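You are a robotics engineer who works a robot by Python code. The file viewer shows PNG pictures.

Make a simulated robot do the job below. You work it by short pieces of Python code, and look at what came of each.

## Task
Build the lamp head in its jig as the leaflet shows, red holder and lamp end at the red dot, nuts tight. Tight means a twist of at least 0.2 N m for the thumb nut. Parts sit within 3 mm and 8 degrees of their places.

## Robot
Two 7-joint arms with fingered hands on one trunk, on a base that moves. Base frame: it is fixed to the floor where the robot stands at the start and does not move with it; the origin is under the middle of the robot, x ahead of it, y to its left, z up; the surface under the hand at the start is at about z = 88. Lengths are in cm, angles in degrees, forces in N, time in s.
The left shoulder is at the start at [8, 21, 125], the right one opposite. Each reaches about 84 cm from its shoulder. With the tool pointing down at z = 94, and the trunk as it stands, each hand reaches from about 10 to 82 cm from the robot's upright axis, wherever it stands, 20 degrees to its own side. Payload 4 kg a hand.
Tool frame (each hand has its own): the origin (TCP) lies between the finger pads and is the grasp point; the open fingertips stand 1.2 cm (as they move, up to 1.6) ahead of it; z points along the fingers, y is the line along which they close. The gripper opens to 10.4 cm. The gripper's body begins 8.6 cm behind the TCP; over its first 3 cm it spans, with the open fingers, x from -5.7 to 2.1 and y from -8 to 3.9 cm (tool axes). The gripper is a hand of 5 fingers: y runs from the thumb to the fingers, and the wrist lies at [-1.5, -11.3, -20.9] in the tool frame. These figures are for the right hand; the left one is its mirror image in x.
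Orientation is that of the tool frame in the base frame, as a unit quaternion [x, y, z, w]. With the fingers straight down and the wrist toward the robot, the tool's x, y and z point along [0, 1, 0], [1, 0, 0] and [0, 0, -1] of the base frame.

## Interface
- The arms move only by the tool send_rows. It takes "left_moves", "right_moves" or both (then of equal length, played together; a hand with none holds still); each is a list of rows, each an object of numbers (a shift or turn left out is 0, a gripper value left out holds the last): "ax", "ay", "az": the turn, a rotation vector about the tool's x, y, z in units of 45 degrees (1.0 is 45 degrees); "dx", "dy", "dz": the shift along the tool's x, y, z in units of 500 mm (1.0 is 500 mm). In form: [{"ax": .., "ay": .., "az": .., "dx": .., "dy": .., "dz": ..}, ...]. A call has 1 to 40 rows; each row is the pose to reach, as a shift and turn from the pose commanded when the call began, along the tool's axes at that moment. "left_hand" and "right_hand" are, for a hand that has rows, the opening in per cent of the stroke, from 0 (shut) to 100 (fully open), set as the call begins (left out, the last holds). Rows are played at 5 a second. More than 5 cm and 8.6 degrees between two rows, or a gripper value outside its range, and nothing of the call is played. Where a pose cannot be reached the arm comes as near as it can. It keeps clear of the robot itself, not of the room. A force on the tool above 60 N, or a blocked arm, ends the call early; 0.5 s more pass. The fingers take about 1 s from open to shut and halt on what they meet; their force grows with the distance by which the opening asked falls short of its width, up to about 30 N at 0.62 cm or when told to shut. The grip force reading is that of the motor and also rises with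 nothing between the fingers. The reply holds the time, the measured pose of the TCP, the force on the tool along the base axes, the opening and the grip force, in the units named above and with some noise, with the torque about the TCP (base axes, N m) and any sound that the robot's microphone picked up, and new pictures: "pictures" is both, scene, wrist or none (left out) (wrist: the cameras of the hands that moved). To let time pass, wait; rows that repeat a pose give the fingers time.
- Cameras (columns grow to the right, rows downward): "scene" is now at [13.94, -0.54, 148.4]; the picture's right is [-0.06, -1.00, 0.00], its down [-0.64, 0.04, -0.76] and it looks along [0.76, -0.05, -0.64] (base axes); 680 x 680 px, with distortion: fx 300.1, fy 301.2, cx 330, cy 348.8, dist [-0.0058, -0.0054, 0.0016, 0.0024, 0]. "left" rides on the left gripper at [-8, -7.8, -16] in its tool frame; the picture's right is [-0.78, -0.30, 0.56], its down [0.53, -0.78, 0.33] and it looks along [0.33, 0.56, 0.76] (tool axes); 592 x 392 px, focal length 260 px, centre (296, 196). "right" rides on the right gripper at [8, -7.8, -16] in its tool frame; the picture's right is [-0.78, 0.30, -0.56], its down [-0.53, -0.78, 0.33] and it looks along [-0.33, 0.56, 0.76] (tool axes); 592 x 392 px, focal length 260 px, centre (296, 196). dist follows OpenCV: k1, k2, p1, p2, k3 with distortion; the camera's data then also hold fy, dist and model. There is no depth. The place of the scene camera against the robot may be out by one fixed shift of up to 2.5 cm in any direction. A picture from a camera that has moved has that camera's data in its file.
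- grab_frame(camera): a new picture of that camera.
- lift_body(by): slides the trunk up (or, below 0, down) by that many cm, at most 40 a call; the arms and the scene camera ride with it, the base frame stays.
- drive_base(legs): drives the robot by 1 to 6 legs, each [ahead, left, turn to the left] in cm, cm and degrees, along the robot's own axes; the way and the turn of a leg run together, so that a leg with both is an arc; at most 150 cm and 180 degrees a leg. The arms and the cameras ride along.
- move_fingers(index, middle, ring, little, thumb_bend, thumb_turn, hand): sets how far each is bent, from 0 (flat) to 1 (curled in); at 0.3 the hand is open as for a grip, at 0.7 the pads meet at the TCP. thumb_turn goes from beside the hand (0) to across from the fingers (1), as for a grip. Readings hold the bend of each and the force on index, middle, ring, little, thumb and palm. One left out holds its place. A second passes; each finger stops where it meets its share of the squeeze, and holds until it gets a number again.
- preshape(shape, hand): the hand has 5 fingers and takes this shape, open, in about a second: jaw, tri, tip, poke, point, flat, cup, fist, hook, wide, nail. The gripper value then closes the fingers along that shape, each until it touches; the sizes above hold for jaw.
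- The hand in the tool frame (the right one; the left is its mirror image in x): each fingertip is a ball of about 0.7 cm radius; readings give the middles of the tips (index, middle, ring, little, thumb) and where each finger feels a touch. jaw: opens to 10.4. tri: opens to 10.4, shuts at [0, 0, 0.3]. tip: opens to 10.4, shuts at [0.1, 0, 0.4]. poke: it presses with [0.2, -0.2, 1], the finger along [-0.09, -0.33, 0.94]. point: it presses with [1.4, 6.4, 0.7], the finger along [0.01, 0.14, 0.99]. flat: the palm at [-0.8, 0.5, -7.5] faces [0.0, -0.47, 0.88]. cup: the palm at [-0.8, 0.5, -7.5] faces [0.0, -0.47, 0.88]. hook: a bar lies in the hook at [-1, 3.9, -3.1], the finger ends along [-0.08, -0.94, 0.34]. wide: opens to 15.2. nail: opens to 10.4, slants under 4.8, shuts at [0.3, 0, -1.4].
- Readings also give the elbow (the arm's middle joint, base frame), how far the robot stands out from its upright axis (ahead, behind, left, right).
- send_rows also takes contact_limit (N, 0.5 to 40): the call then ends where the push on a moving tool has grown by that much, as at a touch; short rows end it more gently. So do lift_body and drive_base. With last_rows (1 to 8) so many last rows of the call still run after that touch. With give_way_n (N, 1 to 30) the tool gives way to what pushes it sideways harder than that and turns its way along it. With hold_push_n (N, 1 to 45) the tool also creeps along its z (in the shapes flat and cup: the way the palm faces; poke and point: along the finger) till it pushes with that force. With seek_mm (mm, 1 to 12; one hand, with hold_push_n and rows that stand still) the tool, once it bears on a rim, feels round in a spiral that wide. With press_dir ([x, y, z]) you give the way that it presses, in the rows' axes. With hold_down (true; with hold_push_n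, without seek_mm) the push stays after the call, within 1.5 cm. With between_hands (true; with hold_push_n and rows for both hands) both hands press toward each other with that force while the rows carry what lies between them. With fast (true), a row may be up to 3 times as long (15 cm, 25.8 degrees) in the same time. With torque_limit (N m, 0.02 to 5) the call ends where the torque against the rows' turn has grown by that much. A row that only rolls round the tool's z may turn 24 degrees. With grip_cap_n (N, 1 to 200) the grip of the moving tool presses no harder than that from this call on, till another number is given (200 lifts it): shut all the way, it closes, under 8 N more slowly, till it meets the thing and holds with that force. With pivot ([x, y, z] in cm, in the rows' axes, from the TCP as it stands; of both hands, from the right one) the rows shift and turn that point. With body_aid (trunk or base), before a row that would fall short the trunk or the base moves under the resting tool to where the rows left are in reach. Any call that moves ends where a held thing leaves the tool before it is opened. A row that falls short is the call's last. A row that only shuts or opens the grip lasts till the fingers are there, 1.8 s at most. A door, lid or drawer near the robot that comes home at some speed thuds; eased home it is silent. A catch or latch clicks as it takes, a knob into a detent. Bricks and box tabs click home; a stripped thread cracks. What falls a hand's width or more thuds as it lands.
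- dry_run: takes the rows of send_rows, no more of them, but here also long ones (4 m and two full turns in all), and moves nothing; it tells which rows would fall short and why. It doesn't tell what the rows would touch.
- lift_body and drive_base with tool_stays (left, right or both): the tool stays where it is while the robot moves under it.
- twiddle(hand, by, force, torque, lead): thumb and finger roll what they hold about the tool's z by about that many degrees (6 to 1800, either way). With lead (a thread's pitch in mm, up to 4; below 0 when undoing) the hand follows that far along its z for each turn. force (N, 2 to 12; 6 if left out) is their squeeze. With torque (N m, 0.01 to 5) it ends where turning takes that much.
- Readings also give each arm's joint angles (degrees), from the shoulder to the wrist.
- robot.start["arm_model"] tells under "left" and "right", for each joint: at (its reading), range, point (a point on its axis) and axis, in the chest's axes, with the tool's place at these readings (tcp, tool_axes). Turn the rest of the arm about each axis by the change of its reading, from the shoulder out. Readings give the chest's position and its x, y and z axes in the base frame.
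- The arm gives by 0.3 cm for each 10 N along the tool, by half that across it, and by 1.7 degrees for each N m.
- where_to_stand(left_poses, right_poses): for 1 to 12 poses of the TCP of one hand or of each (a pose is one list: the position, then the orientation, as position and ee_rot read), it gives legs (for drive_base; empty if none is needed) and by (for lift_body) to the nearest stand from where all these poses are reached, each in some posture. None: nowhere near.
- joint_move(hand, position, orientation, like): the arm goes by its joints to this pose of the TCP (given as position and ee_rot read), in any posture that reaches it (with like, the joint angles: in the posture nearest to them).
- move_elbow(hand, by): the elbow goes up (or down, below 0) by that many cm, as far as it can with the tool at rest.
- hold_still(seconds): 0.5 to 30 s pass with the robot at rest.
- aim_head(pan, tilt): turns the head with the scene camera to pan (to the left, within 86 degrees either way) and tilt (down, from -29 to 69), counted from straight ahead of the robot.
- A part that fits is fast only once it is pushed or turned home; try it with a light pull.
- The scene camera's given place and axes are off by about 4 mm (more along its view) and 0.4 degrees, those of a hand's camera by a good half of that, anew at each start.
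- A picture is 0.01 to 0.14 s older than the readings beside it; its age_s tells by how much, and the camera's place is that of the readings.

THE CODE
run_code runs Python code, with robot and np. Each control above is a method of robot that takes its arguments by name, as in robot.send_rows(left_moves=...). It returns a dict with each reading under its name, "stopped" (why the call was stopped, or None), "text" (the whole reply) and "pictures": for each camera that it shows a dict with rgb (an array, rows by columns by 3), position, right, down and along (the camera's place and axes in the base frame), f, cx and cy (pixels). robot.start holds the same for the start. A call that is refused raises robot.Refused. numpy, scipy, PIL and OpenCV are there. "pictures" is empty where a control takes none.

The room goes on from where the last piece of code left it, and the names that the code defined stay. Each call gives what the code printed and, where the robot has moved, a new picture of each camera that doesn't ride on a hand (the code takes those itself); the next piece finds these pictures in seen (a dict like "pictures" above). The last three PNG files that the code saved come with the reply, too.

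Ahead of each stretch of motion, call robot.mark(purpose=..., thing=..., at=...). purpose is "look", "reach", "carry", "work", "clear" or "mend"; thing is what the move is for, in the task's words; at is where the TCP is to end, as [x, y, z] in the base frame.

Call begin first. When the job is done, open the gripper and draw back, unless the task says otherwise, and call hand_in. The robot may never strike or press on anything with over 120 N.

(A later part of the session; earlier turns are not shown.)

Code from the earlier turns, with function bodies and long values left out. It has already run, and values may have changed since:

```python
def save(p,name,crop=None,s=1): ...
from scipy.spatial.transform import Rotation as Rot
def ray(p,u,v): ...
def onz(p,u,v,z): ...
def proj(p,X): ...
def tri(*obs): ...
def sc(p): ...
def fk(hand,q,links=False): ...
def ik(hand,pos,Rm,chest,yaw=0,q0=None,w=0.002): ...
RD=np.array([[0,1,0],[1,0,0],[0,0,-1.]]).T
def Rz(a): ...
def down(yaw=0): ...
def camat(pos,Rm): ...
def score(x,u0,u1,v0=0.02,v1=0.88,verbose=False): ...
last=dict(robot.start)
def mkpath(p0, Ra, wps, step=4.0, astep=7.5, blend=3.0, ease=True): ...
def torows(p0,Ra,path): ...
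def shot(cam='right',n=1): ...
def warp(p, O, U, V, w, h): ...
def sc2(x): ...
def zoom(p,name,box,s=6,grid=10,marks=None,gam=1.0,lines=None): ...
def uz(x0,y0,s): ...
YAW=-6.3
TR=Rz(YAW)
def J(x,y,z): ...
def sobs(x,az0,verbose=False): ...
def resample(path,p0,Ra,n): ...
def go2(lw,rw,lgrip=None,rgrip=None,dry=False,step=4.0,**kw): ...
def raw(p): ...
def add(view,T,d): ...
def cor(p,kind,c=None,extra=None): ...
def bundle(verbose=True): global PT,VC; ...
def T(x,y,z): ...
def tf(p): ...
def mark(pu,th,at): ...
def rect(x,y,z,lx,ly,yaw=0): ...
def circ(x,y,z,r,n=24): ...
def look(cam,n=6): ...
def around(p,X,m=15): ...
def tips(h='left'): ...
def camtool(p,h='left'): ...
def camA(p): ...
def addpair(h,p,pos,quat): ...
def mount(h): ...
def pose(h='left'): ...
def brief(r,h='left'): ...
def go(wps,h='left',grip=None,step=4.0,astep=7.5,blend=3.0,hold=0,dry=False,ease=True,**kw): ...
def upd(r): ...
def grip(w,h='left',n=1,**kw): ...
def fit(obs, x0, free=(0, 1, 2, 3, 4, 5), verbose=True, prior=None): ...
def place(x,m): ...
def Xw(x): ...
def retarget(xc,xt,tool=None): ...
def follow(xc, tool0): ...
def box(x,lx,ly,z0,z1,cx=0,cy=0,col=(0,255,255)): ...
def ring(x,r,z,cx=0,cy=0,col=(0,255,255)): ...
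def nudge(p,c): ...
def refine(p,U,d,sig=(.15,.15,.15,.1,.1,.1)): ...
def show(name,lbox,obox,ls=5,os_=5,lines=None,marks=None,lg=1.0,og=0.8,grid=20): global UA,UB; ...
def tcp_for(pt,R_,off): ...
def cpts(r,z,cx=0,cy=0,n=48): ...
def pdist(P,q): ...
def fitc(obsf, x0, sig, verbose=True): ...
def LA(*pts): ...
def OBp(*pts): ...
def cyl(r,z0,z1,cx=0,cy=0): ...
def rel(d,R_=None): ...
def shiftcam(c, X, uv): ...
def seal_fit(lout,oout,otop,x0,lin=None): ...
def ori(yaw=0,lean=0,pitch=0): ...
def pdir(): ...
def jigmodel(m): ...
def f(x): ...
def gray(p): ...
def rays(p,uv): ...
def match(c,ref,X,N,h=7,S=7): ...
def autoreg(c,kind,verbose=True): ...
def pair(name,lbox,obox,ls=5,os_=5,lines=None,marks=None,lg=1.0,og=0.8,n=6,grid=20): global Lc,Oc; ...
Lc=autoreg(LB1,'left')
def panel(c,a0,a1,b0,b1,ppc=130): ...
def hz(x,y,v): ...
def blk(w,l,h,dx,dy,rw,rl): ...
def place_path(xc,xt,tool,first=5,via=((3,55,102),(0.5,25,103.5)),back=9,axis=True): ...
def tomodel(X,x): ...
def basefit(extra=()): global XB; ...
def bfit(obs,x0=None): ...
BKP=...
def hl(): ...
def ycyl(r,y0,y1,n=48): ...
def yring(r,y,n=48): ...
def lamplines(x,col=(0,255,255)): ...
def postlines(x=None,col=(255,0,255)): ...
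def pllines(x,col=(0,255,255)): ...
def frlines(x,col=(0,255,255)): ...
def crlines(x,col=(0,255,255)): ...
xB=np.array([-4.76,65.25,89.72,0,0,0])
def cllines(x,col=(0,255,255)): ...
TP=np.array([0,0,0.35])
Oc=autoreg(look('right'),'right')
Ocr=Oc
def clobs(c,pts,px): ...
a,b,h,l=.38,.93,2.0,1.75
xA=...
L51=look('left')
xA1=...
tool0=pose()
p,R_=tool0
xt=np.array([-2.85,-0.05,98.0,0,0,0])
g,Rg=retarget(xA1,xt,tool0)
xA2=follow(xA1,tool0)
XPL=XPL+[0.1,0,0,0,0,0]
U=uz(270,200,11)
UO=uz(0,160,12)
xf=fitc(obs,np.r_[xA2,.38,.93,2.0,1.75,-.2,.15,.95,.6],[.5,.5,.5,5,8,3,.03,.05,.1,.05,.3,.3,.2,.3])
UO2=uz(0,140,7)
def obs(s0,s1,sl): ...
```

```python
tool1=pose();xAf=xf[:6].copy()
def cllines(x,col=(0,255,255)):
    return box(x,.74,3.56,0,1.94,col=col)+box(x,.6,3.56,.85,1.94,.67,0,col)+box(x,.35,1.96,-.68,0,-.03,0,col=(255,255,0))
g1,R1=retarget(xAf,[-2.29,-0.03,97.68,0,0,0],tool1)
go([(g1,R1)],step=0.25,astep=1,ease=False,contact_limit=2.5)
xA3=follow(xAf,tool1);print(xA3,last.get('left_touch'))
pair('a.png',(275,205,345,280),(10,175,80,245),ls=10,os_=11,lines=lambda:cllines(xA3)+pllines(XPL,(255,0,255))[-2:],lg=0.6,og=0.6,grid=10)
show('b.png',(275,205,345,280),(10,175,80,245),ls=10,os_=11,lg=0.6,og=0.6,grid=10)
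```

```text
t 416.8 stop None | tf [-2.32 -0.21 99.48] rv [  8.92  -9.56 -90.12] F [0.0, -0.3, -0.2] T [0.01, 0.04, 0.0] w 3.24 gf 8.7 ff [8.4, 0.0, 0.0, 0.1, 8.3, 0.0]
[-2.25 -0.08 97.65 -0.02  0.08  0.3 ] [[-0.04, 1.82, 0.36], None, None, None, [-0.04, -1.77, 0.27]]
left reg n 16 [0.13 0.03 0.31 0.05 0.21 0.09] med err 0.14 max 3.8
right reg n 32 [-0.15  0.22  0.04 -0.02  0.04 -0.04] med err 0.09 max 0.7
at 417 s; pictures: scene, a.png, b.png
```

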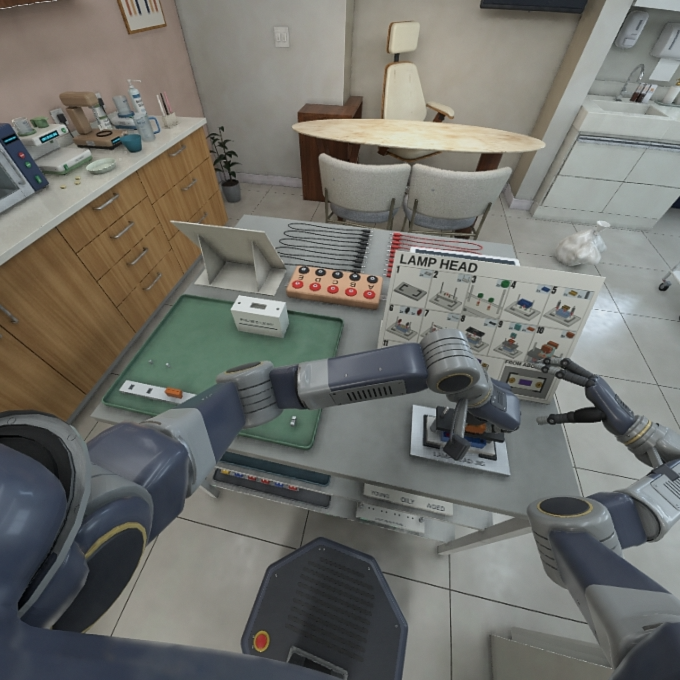

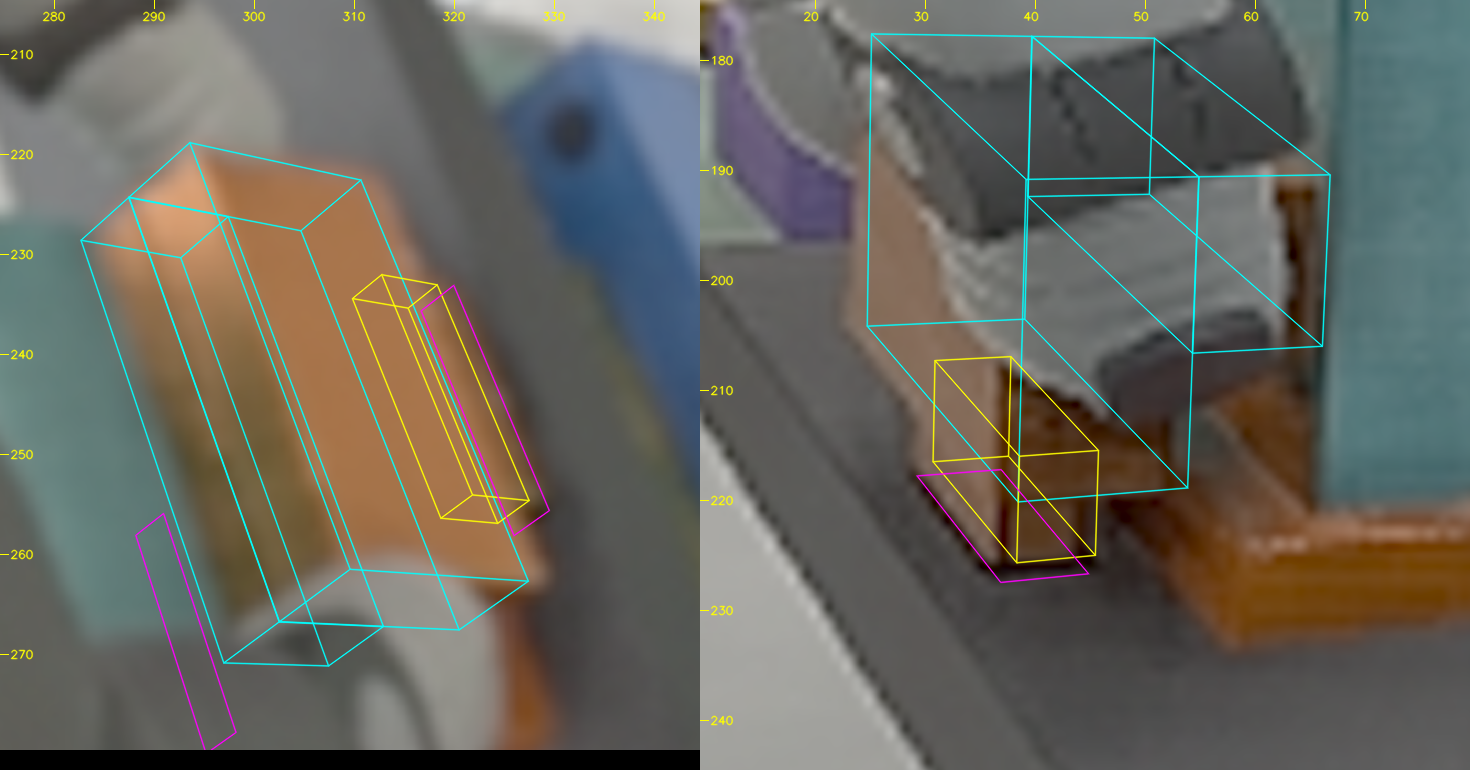

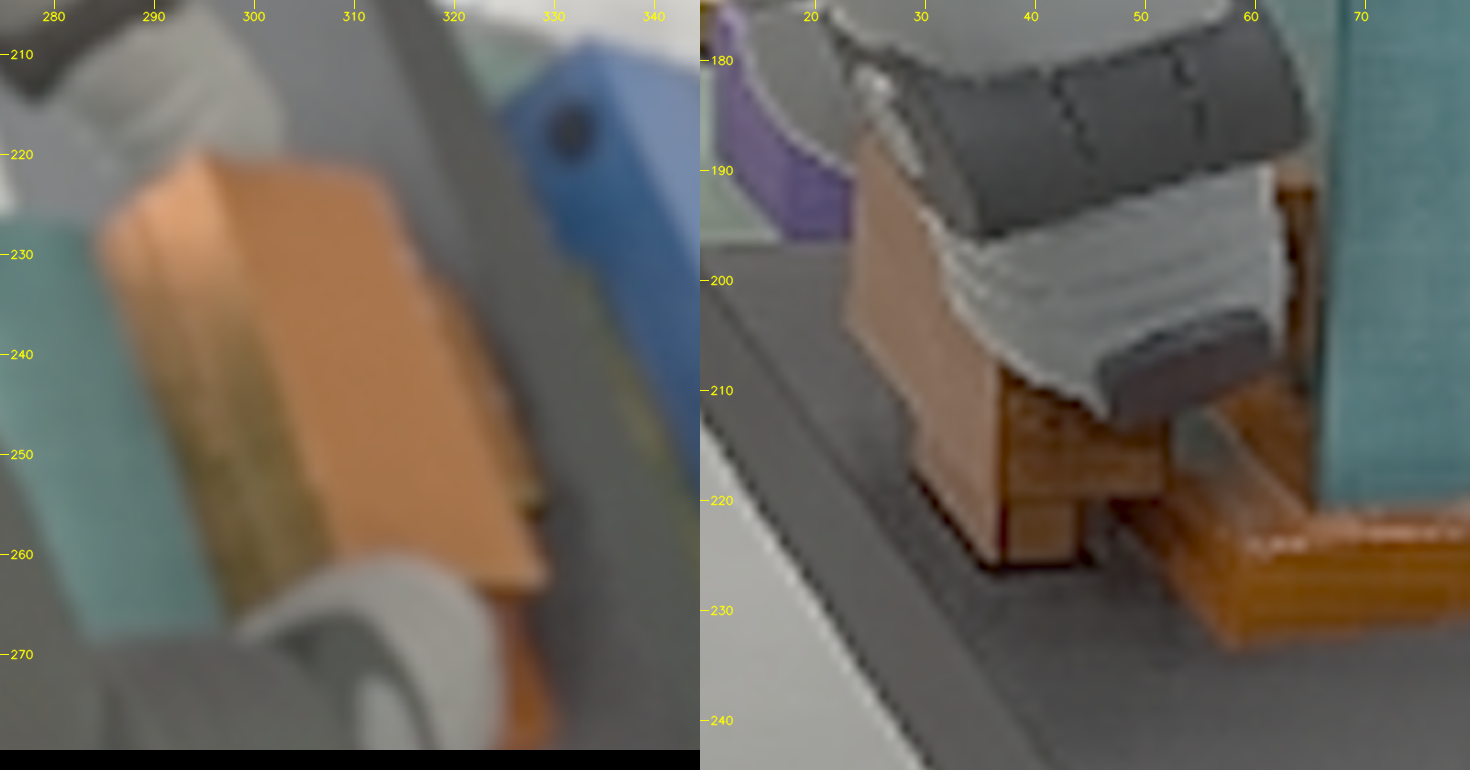

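```python
tool2=pose();xA4=xA3+[-0.08,0,0,0,0,0]
go([rel([0.01,0.04,-0.95])],step=0.14,ease=False,contact_limit=3)
xA5=follow(xA4,tool2);print(xA5,last.get('left_touch'))
xAs=np.array([-2.3,-0.03,96.83,0,0,0])
pair('a.png',(275,205,345,280),(10,175,80,245),ls=10,os_=11,lines=lambda:cllines(xAs)[:12],lg=0.6,og=0.6,grid=10)
```

```text
t 418.9 stop stopped in row 7 (left hand): the force on the tool changed by as much as was asked; the commanded pose now lies on the row's line, as far along as the tool got | tf [-2.3  -0.3  98.74] rv [  9.02  -9.41 -90.18] F [-0.7, 0.8, -0.3] T [-0.02, -0.03, -0.01] w 3.24 gf 9.2 ff [8.4, 0.0, 0.0, 0.0, 8.4, 0.0]
   > stopped in row 7 (left hand): the force on the tool changed by as much as was asked; the commanded pose now lies on the row's line, as far along as the tool got
[-2.31 -0.16 96.91  0.14  0.11  0.26] [[0.01, 1.7, 0.36], None, None, None, [0.03, -1.84, 0.31]]
left reg n 16 [ 0.16 -0.02  0.19  0.    0.31  0.1 ] med err 0.14 max 3.9
right reg n 32 [-0.13  0.23  0.04 -0.02  0.05 -0.04] med err 0.09 max 0.4
at 419 s; pictures: scene, a.png
```

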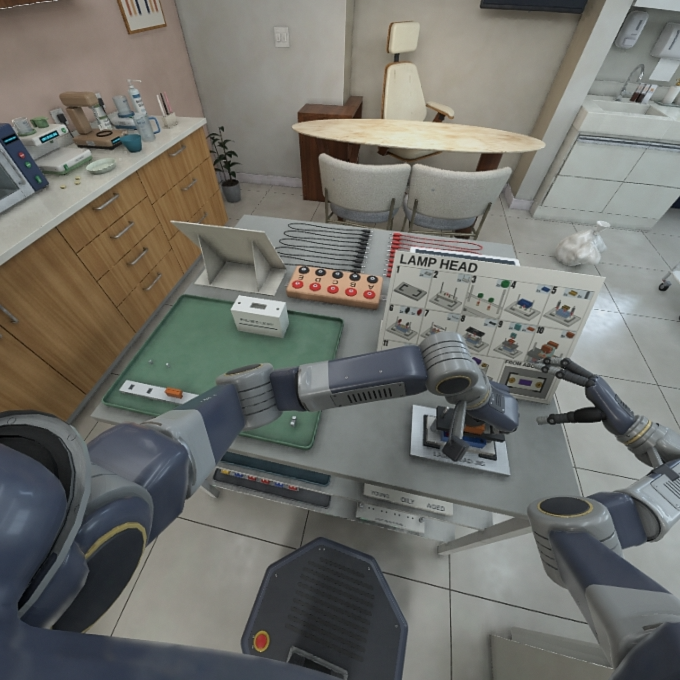

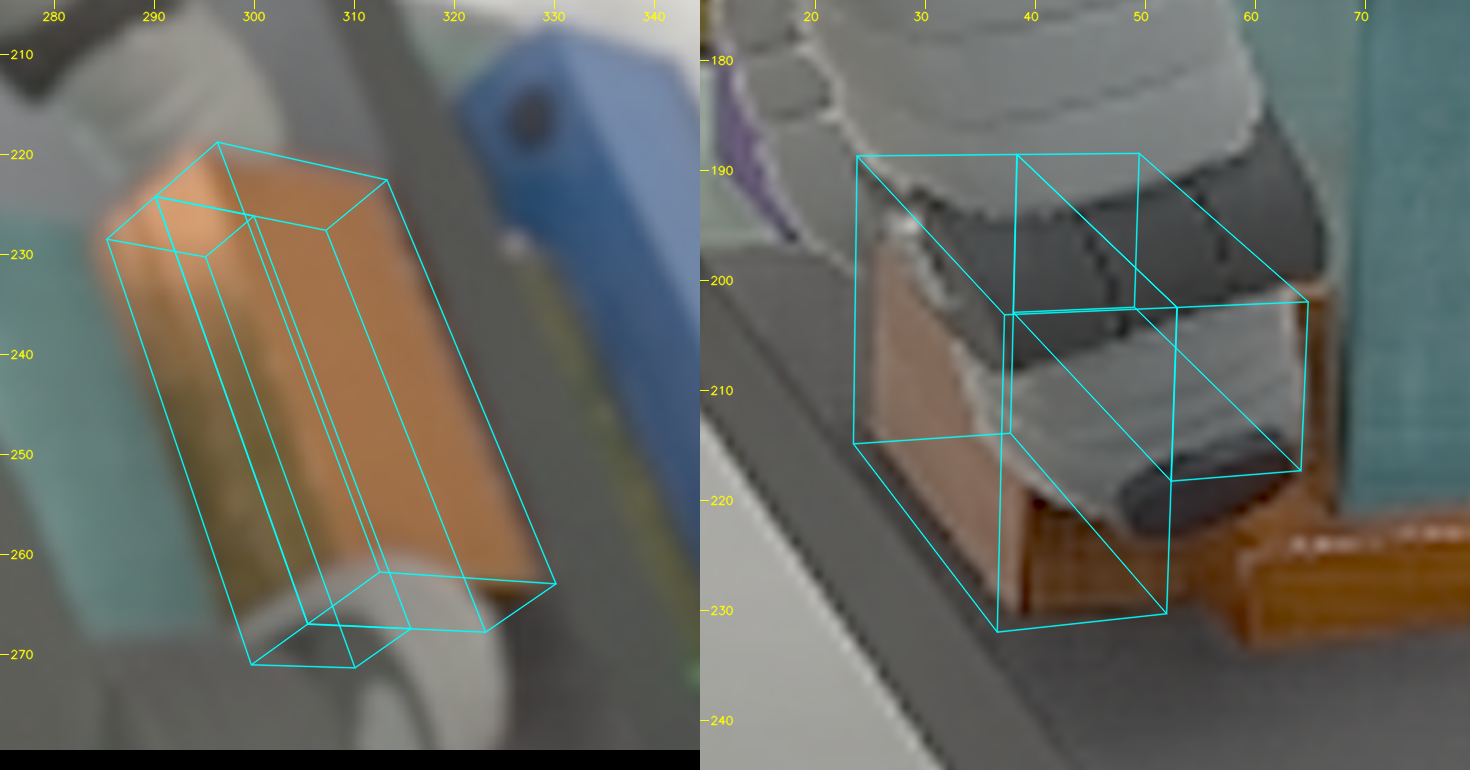

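```python
def angs(R_):
    y,l,pt=Rot.from_matrix(Rz(-YAW)@R_@RD.T).as_euler('ZXY',degrees=True);return np.array([y,l,pt])
def goe(wps,h='left',grip=None,step=4.0,astep=7.5,blend=3.0,dry=False,**kw):
    # like go, for wide turns: waypoints (pos,(yaw,lean,pitch))
    p0,Ra=pose(h);a0=angs(Ra)
    X=np.array([np.r_[p0,a0]]+[np.r_[w[0],(angs(w[1]) if np.shape(w[1])==(3,3) else w[1])] for w in wps])
    def ln(d): return max(np.linalg.norm(d[:3])/step,np.linalg.norm(d[3:])/astep)
    D=[X[0]]
    for i in range(1,len(X)-1):
        a=X[i-1]-X[i];b=X[i+1]-X[i]
        fa=min(0.45,blend/max(np.linalg.norm(a[:3]),1e-6));fb=min(0.45,blend/max(np.linalg.norm(b[:3]),1e-6))
        for t in np.linspace(0,1,12): D.append((1-t)**2*(X[i]+fa*a)+2*t*(1-t)*X[i]+t*t*(X[i]+fb*b))
    D.append(X[-1]);D=np.array(D)
    s=np.r_[0,np.cumsum([ln(d)+1e-9 for d in np.diff(D,axis=0)])];L=s[-1]
    n=int(np.ceil(L+1.2));w=np.ones(n);w[0]=0.55;w[-1]=0.35;w[-2]=0.75
    while (w/w.sum()*L).max()>1.0:w=np.insert(w,1,1.0)
    ss=np.cumsum(w)/w.sum()*L
    Y=np.stack([np.interp(ss,s,D[:,k]) for k in range(6)],1)
    rows=torows(p0,Ra,[(y[:3],ori(*y[3:])) for y in Y]);a={h+'_moves':rows}
    if dry:print(len(rows),robot.dry_run(**a)['text']);return
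    if grip is not None:a[h+'_hand']=float(np.clip(grip/10.4*100,0,100))
    r=upd(robot.send_rows(**a,**kw));brief(r,h);return r
p,R_=pose();print(angs(R_),angs(ori(90,-15,3)))
mark('clear','orange clamp (front)',p-R_[:,2]*5)
grip(4.3,n=2)
pair('a.png',(275,205,345,280),(10,175,80,245),ls=10,os_=11,lg=0.6,og=0.6,grid=10)
RB=ori(90,-15);gB=tcp_for(place(xB,[[0.12,0,1.35]])[0],RB,TP)
p,R_=pose()
goe([(p-R_[:,2]*5.5,R_),(T(-4.5,8,105),(-75,10,0)),(T(-4.5,40,103),(25,0,0)),(gB-RB[:,2]*6,(90,-15,0)),(gB-RB[:,2]*3.5,(90,-15,0))],dry=True)
```

```text
[-90.5   11.72  -0.2 ] [ 90. -15.   3.]
t 420.6 stop None | tf [-2.22 -0.16 98.76] rv [  8.93  -9.39 -90.18] F [0.7, -0.6, 0.4] T [-0.01, -0.03, 0.0] w 4.16 gf 0.1 ff [0.0, 0.2, 0.0, 0.1, 0.1, 0.0]
   tips [[-0.02, 2.82, 0.42], [0.89, -0.46, -4.95], [2.47, -0.62, -5.93], [3.72, -0.67, -6.5], [-0.04, -2.93, 0.34]] 
   touch None
left reg n 16 [0.13 0.02 0.16 0.07 0.14 0.14] med err 0.18 max 3.7
right reg n 32 [-0.14  0.23  0.04 -0.02  0.05 -0.04] med err 0.09 max 0.5
28 left hand would fall short: row 27, 28 (row 27: joint 7 at its end (1 is at the shoulder); short by 0.6 cm and 79.0 degrees; another posture of the arm reaches the last pose; with body_aid the robot looks for a place from which the rows are in reach)
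left fingertips at the last pose, as now bent (base frame): [[53.3, 33.7, 94.1], [50.7, 30.8, 99.0], [48.9, 30.7, 99.6], [47.6, 30.9, 99.8], [52.6, 28.1, 94.2]]
at 421 s; pictures: scene, a.png
```

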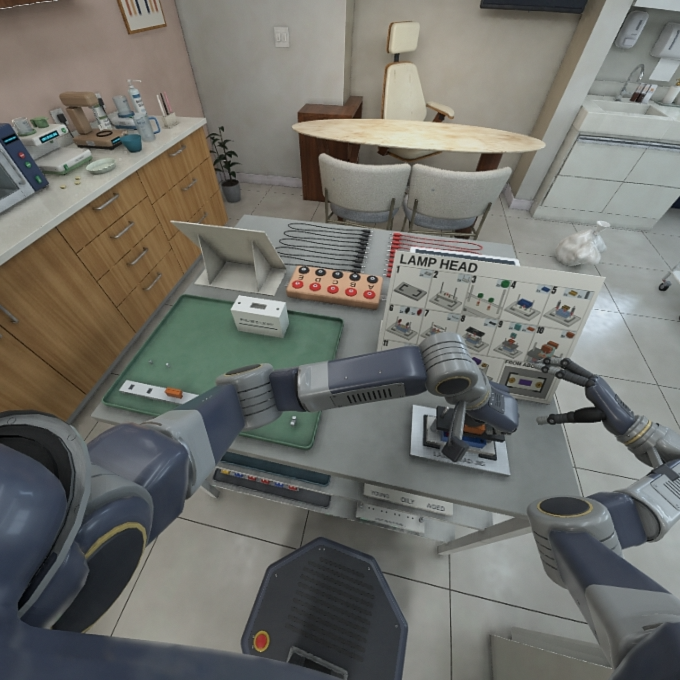

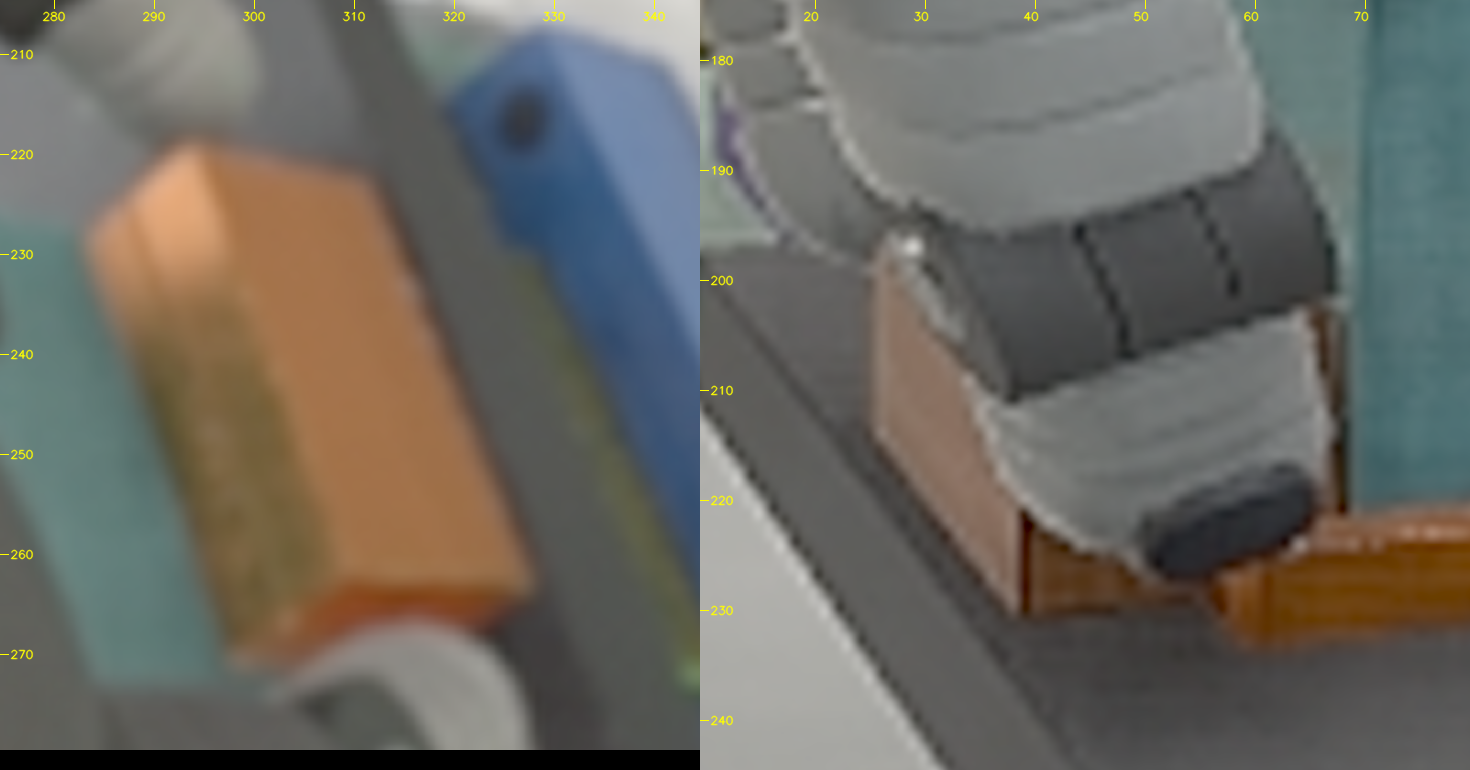

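```python
def torows(p0,Ra,path):
    rows=[];prev=np.zeros(3)
    for p,R_ in path:
        d=Ra.T@(p-p0)/50;a=np.degrees(Rot.from_matrix(Ra.T@R_).as_rotvec());n=np.linalg.norm(a)
        if n>90:
            alt=a*(1-360/n)
            if np.linalg.norm(alt-prev)<np.linalg.norm(a-prev):a=alt
        prev=a;a=a/45
        rows.append(dict(dx=float(d[0]),dy=float(d[1]),dz=float(d[2]),ax=float(a[0]),ay=float(a[1]),az=float(a[2])))
    return rows
goe([(p-R_[:,2]*5.5,R_),(T(-4.5,8,105),(-75,10,0)),(T(-4.5,40,103),(25,0,0)),(gB-RB[:,2]*6,(90,-15,0)),(gB-RB[:,2]*3.5,(90,-15,0)),(gB,(90,-15,0))],dry=True)
goe([(p-R_[:,2]*5.5,R_),(T(1.5,0,105),(-90,-15,0)),(T(1.6,0,98.6),(-90,-15,0))],dry=True)
```

```text
29 every row is in reach
left fingertips at the last pose, as now bent (base frame): [[54.2, 33.6, 90.7], [51.6, 30.7, 95.6], [49.8, 30.6, 96.2], [48.5, 30.8, 96.4], [53.6, 28.0, 90.9]]
7 every row is in reach
left fingertips at the last pose, as now bent (base frame): [[52.5, -37.4, 98.2], [55.0, -34.5, 103.1], [56.9, -34.4, 103.6], [58.2, -34.5, 103.9], [53.1, -31.8, 98.3]]
at 421 s; pictures: scene
```

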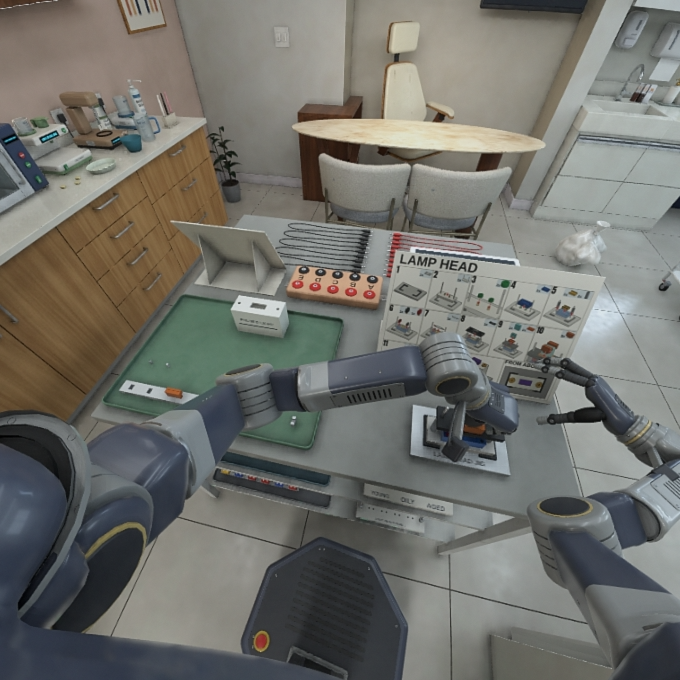

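```python
p,R_=pose()
go([(p-R_[:,2]*4.5,R_),(T(-4.0,3,104.3),ori(-86,11))],step=2.0,blend=1.2)
mark('reach','orange clamp (back)',gB)
goe([(T(-4.5,10,105),(-72,9,0)),(T(-4.5,40,103),(25,0,0)),(gB-RB[:,2]*6,(90,-15,0)),(gB-RB[:,2]*2.6,(90,-15,0))],grip=5.2)
L52=look('left')
zoom(L52,'a.png',(260,190,370,300),9,10,lines=cllines(xB)[:12],marks=tips()[[0,4]])
Oc=autoreg(look('right'),'right');Ocr=Oc;zoom(Oc,'b.png',(0,140,160,290),7,20,gam=0.6)
```

```text
t 422.2 stop None | tf [ -4.04   3.05 104.19] rv [  8.88  -8.38 -85.87] F [-0.3, 0.1, 0.1] T [-0.06, -0.03, -0.01] w 4.2 gf 0.0 ff [0.1, 0.1, 0.1, 0.0, 0.1, 0.0]
t 428.5 stop None | tf [-5.68 65.21 93.83] rv [-12.12 -11.57  89.5 ] F [-0.1, 0.0, 0.1] T [0.02, -0.02, -0.03] w 5.01 gf 0.1 ff [0.1, 0.0, 0.0, 0.0, 0.0, 0.0]
right reg n 32 [-0.12  0.2  -0.03 -0.03 -0.08 -0.03] med err 0.07 max 0.3
at 429 s; pictures: scene, a.png, b.png
```

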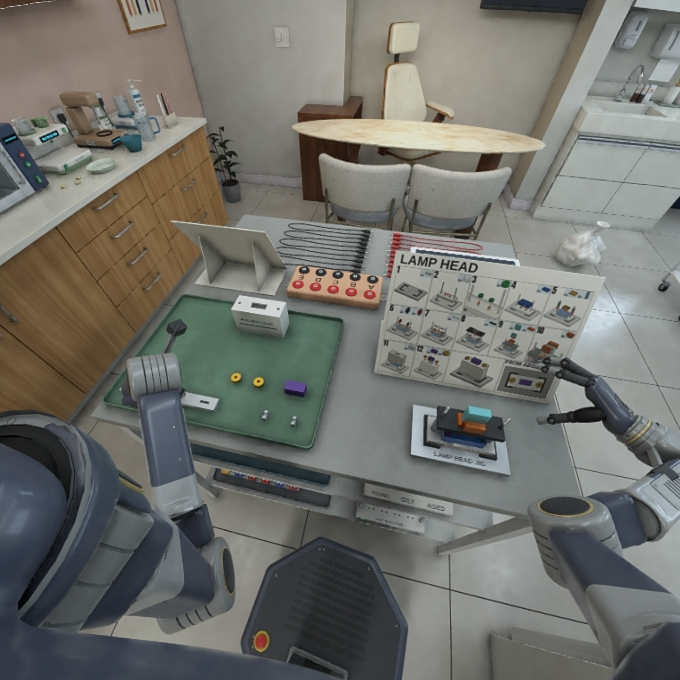

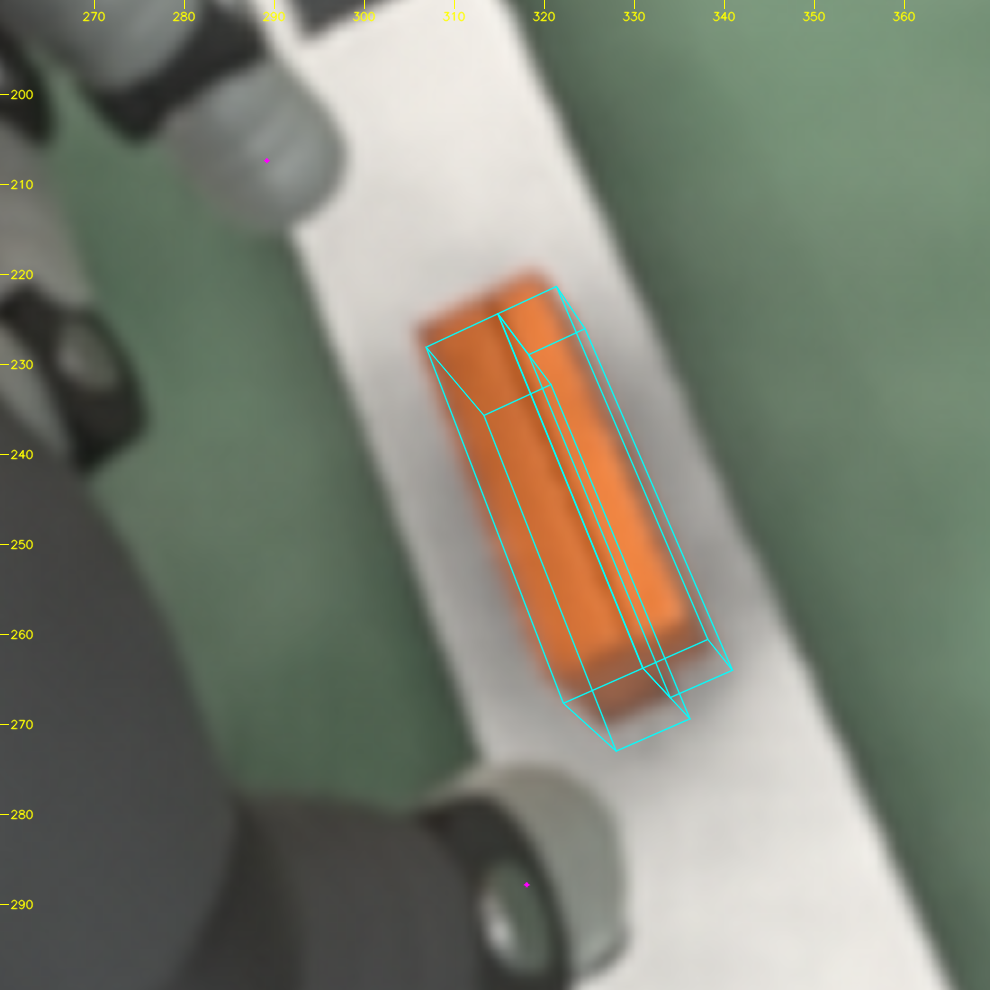

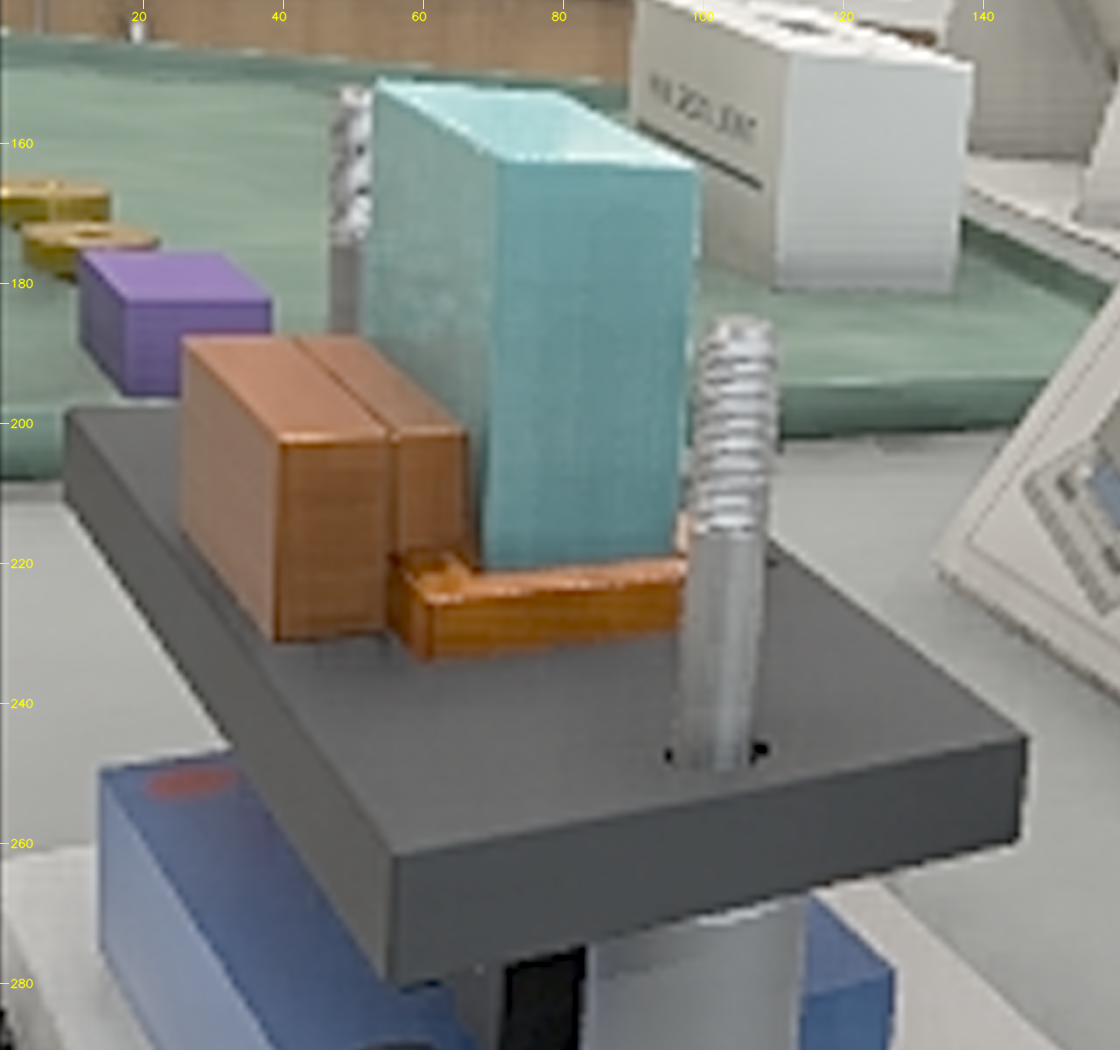

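```python
U=uz(260,190,9);a,b,h,l=.37,.95,1.94,1.77
xB=fitc(clobs(L52,[[b,l,h],[b,-l,h],[-a,-l,h],[-a,l,h],[-a,-l,0]],[U(*q) for q in[(538,265),(690,615),(548,680),(413,327),(605,728)]]),xB,[.5,.5,0,0,0,2])
gB=tcp_for(place(xB,[[0.1,0,1.38]])[0],RB,TP);print(tf(gB))
go([(gB-RB[:,2]*1.2,RB),(gB,RB)],grip=4.5,step=0.8,contact_limit=3)
print([tf(t) for t in tips()[[0,4]]])
L53=look('left')
zoom(L53,'a.png',(260,190,360,290),10,10,lines=cllines(xB)[:12],marks=tips()[[0,4]])
```

```text
fit [-4.8  65.49 89.72  0.    0.    0.33] 
 sd [0.01 0.02 0.   0.   0.   0.45] 
 res [[0.2, 0.4, -0.0, -0.1, 0.1, -0.2, -0.0, 0.2, -0.3, -0.1]]
[-4.79 65.49 91.44]
t 430.0 stop None | tf [-4.53 65.59 91.52] rv [-11.48 -11.85  89.4 ] F [-0.9, -0.4, -0.2] T [-0.02, 0.0, -0.02] w 4.44 gf 0.0 ff [0.0, 0.0, 0.1, 0.1, 0.1, 0.0]
[array([-4.41, 68.51, 91.15]), array([-4.52, 62.47, 91.23])]
at 430 s; pictures: scene, a.png
```

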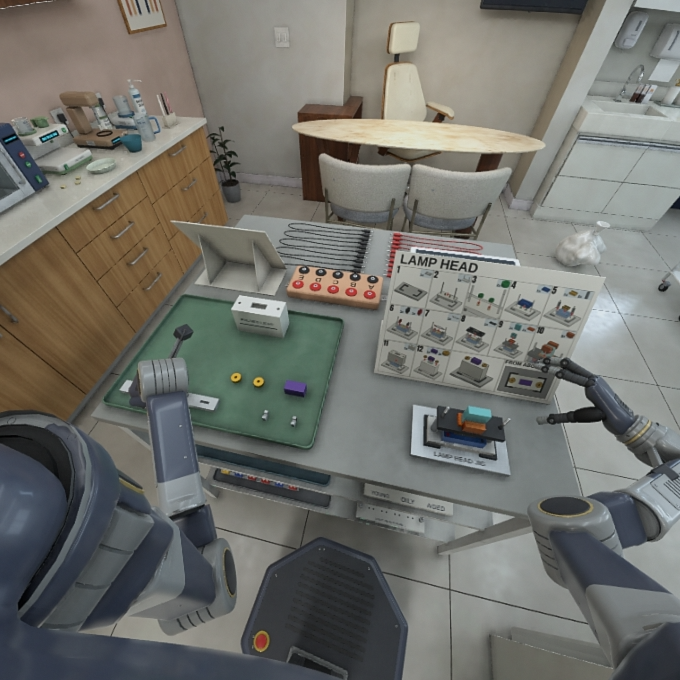

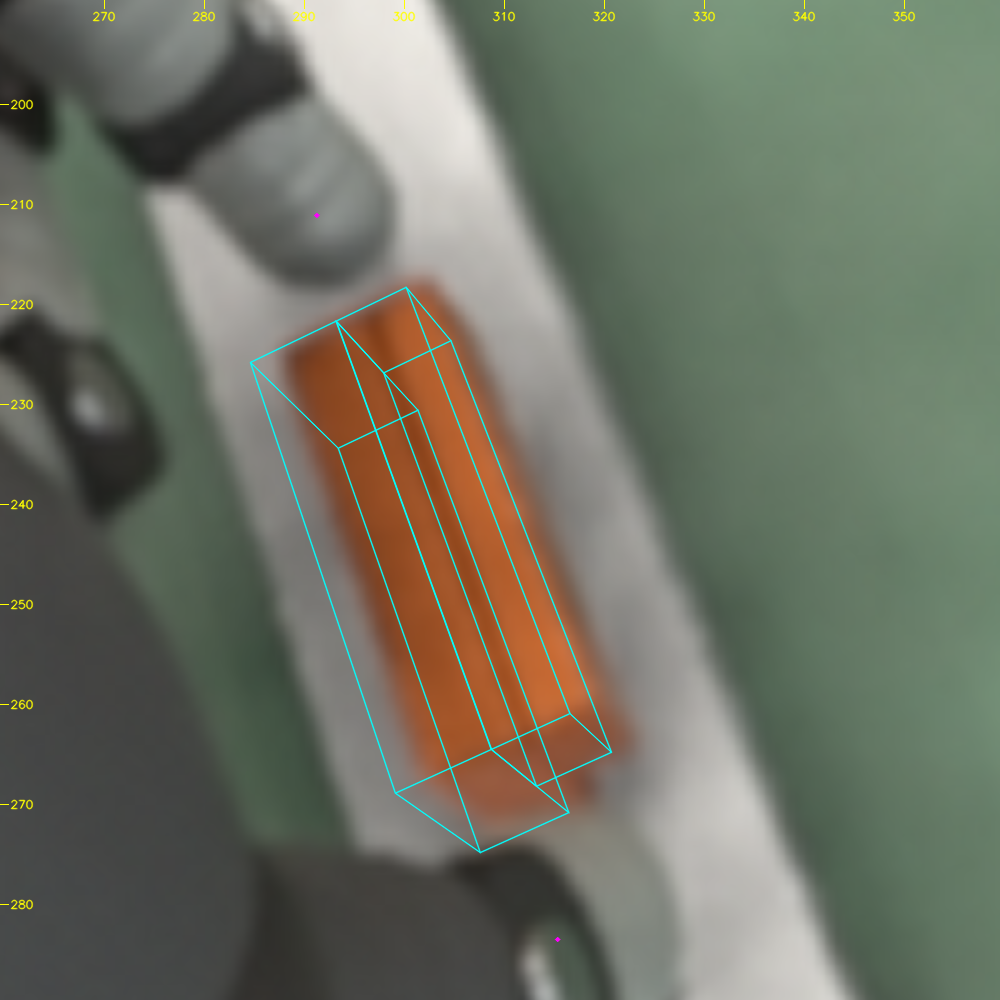

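```python
grip(0,n=4,grip_cap_n=9)
L54=look('left')
zoom(L54,'a.png',(260,190,360,290),10,10,marks=tips()[[0,4]],gam=0.8)
```

```text
t 431.7 stop None | tf [-4.59 65.55 91.36] rv [-11.6  -11.75  89.33] F [0.4, -0.2, -0.2] T [0.0, 0.01, -0.03] w 3.17 gf 9.5 ff [7.8, 0.1, 0.0, 0.0, 8.4, 0.0]
   tips [[-0.06, 2.26, 0.34], [0.89, -0.37, -5.57], [2.49, -0.59, -6.27], [3.59, -0.67, -6.9], [-0.04, -2.33, 0.3]] 
   touch [[-0.08, 1.74, 0.33], None, None, None, [-0.01, -1.79, 0.31]]
at 432 s; pictures: scene, a.png
```

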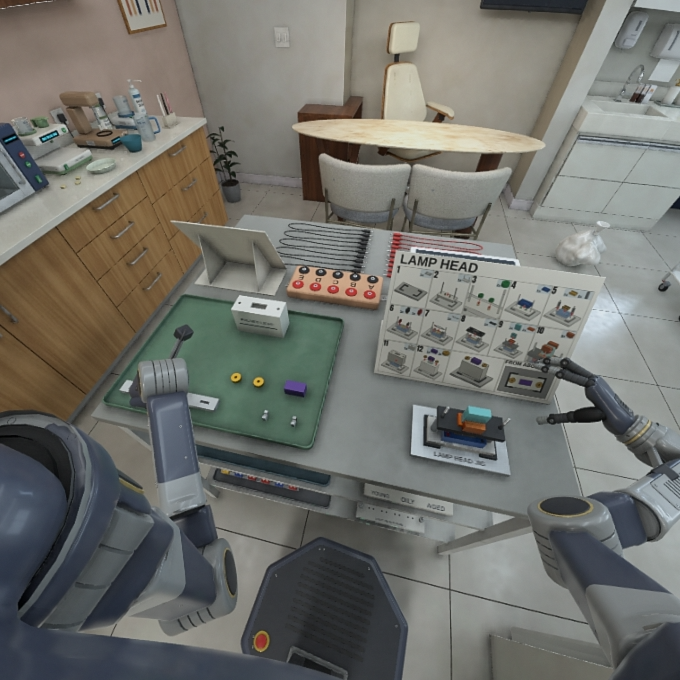

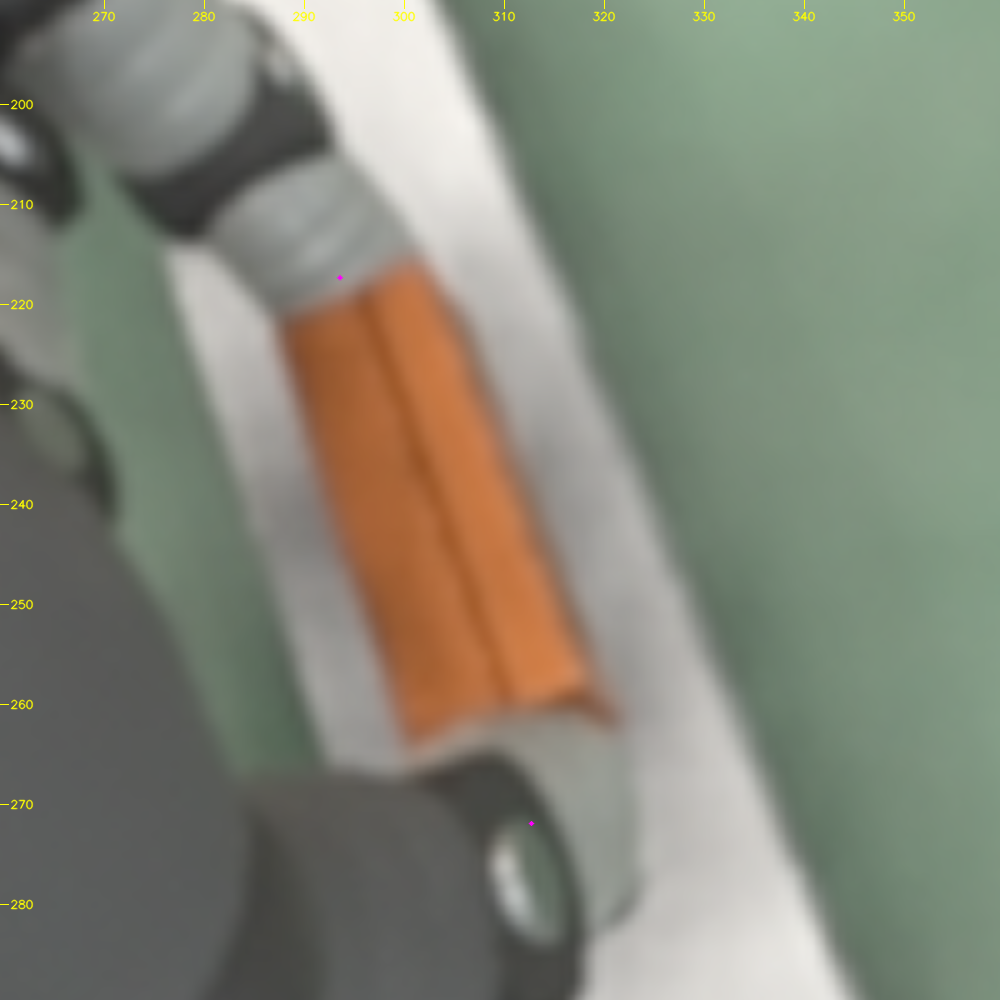

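```python
U=uz(260,190,10)
xB1=fitc(clobs(L54,[[b,l,h],[b,-l,h],[-a,-l,h],[-a,l,h],[b,-l,.85],[b,l,.85]],[U(*q) for q in[(418,250),(592,678),(405,755),(275,320),(625,722),(468,318)]]),xB,[.5,.5,0,0,3,2])
tool0=pose();p,R_=tool0
xt=np.array([2.3,-0.03,98.0,0,0,180.])
g,Rg=retarget(xB1,xt,tool0);print(tf(g),angs(Rg))
mark('carry','orange clamp (back)',g+TR@[-0.85,0,-1.15])
go([(p+[0,0,1.6],R_)],step=0.8)
ag=angs(Rg)
wp=[(p+[0,0,6],angs(R_)),(T(-3,45,103),(20,-8,0)),(T(2.5,12,105),(-75,-13,0)),(g+TR@[0.9,0,4.6],ag),(g,ag)]
goe(wp,blend=2.5,dry=True)
```

```text
fit [-4.65 65.57 89.72  0.    2.03 -0.61] 
 sd [0.04 0.02 0.   0.   1.61 0.49] 
 res [[1.1, 0.4, -0.4, 0.1, 0.7, -0.2, -0.4, 0.4, -0.1, -0.1, -0.0, -0.8]]
[ 2.29 -0.01 99.65] [-89.52 -16.91  -0.1 ]
t 432.9 stop None | tf [-4.68 65.49 93.06] rv [-11.58 -11.82  89.54] F [-0.3, -0.9, 0.3] T [0.03, -0.02, 0.0] w 3.17 gf 9.5 ff [8.3, 0.0, 0.0, 0.1, 8.3, 0.0]
29 every row is in reach
left fingertips at the last pose, as now bent (base frame): [[53.3, -37.0, 99.2], [56.1, -34.7, 105.0], [57.9, -34.7, 105.1], [59.2, -34.7, 105.2], [53.7, -32.5, 99.3]]
at 433 s; pictures: scene
```

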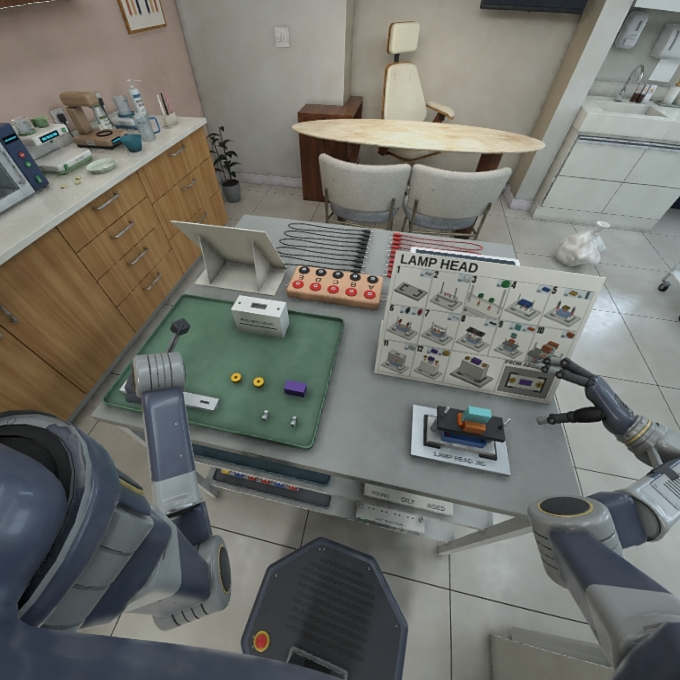

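```python
goe(wp,blend=2.5)
def flip(x):
    return np.r_[x[:3],np.degrees((Rot.from_rotvec(np.radians(x[3:6]))*Rot.from_euler('z',180,degrees=True)).as_rotvec())]
xB2=flip(follow(xB1,tool0));print(xB2)
def cllinesB(x,col=(0,255,255)):
    return box(x,.74,3.56,0,1.94,col=col)+box(x,.6,3.56,.85,1.94,-.67,0,col)+box(x,.35,1.96,-.68,0,.03,0,col=(255,255,0))
XPL=np.array([-0.38,-0.03,96.84,0,0,0])
pair('a.png',(265,190,365,300),(50,140,150,260),ls=7,os_=7,lines=lambda:cllinesB(xB2)+pllines(XPL,(255,0,255)),lg=0.7,og=0.6,grid=10)
zoom(Lc,'b.png',(250,160,380,345),6,10,gam=0.55)
zoom(Oc,'c.png',(80,170,155,280),10,10,gam=0.6)
```

```text
t 439.8 stop None | tf [ 2.27 -0.04 99.6 ] rv [-13.43  13.45 -88.7 ] F [0.3, 0.9, -1.0] T [-0.01, 0.0, 0.0] w 3.17 gf 9.2 ff [8.1, 0.0, 0.1, 0.0, 8.1, 0.0]
[ 2.28 -0.06 97.96  0.19  0.24  0.05]
left reg n 12 [ 0.04 -0.02  0.35 -0.06  0.17  0.13] med err 0.14 max 5.0
right reg n 30 [-0.17  0.12  0.07 -0.08 -0.04  0.08] med err 0.09 max 0.3
at 440 s; pictures: scene, a.png, b.png, c.png
```

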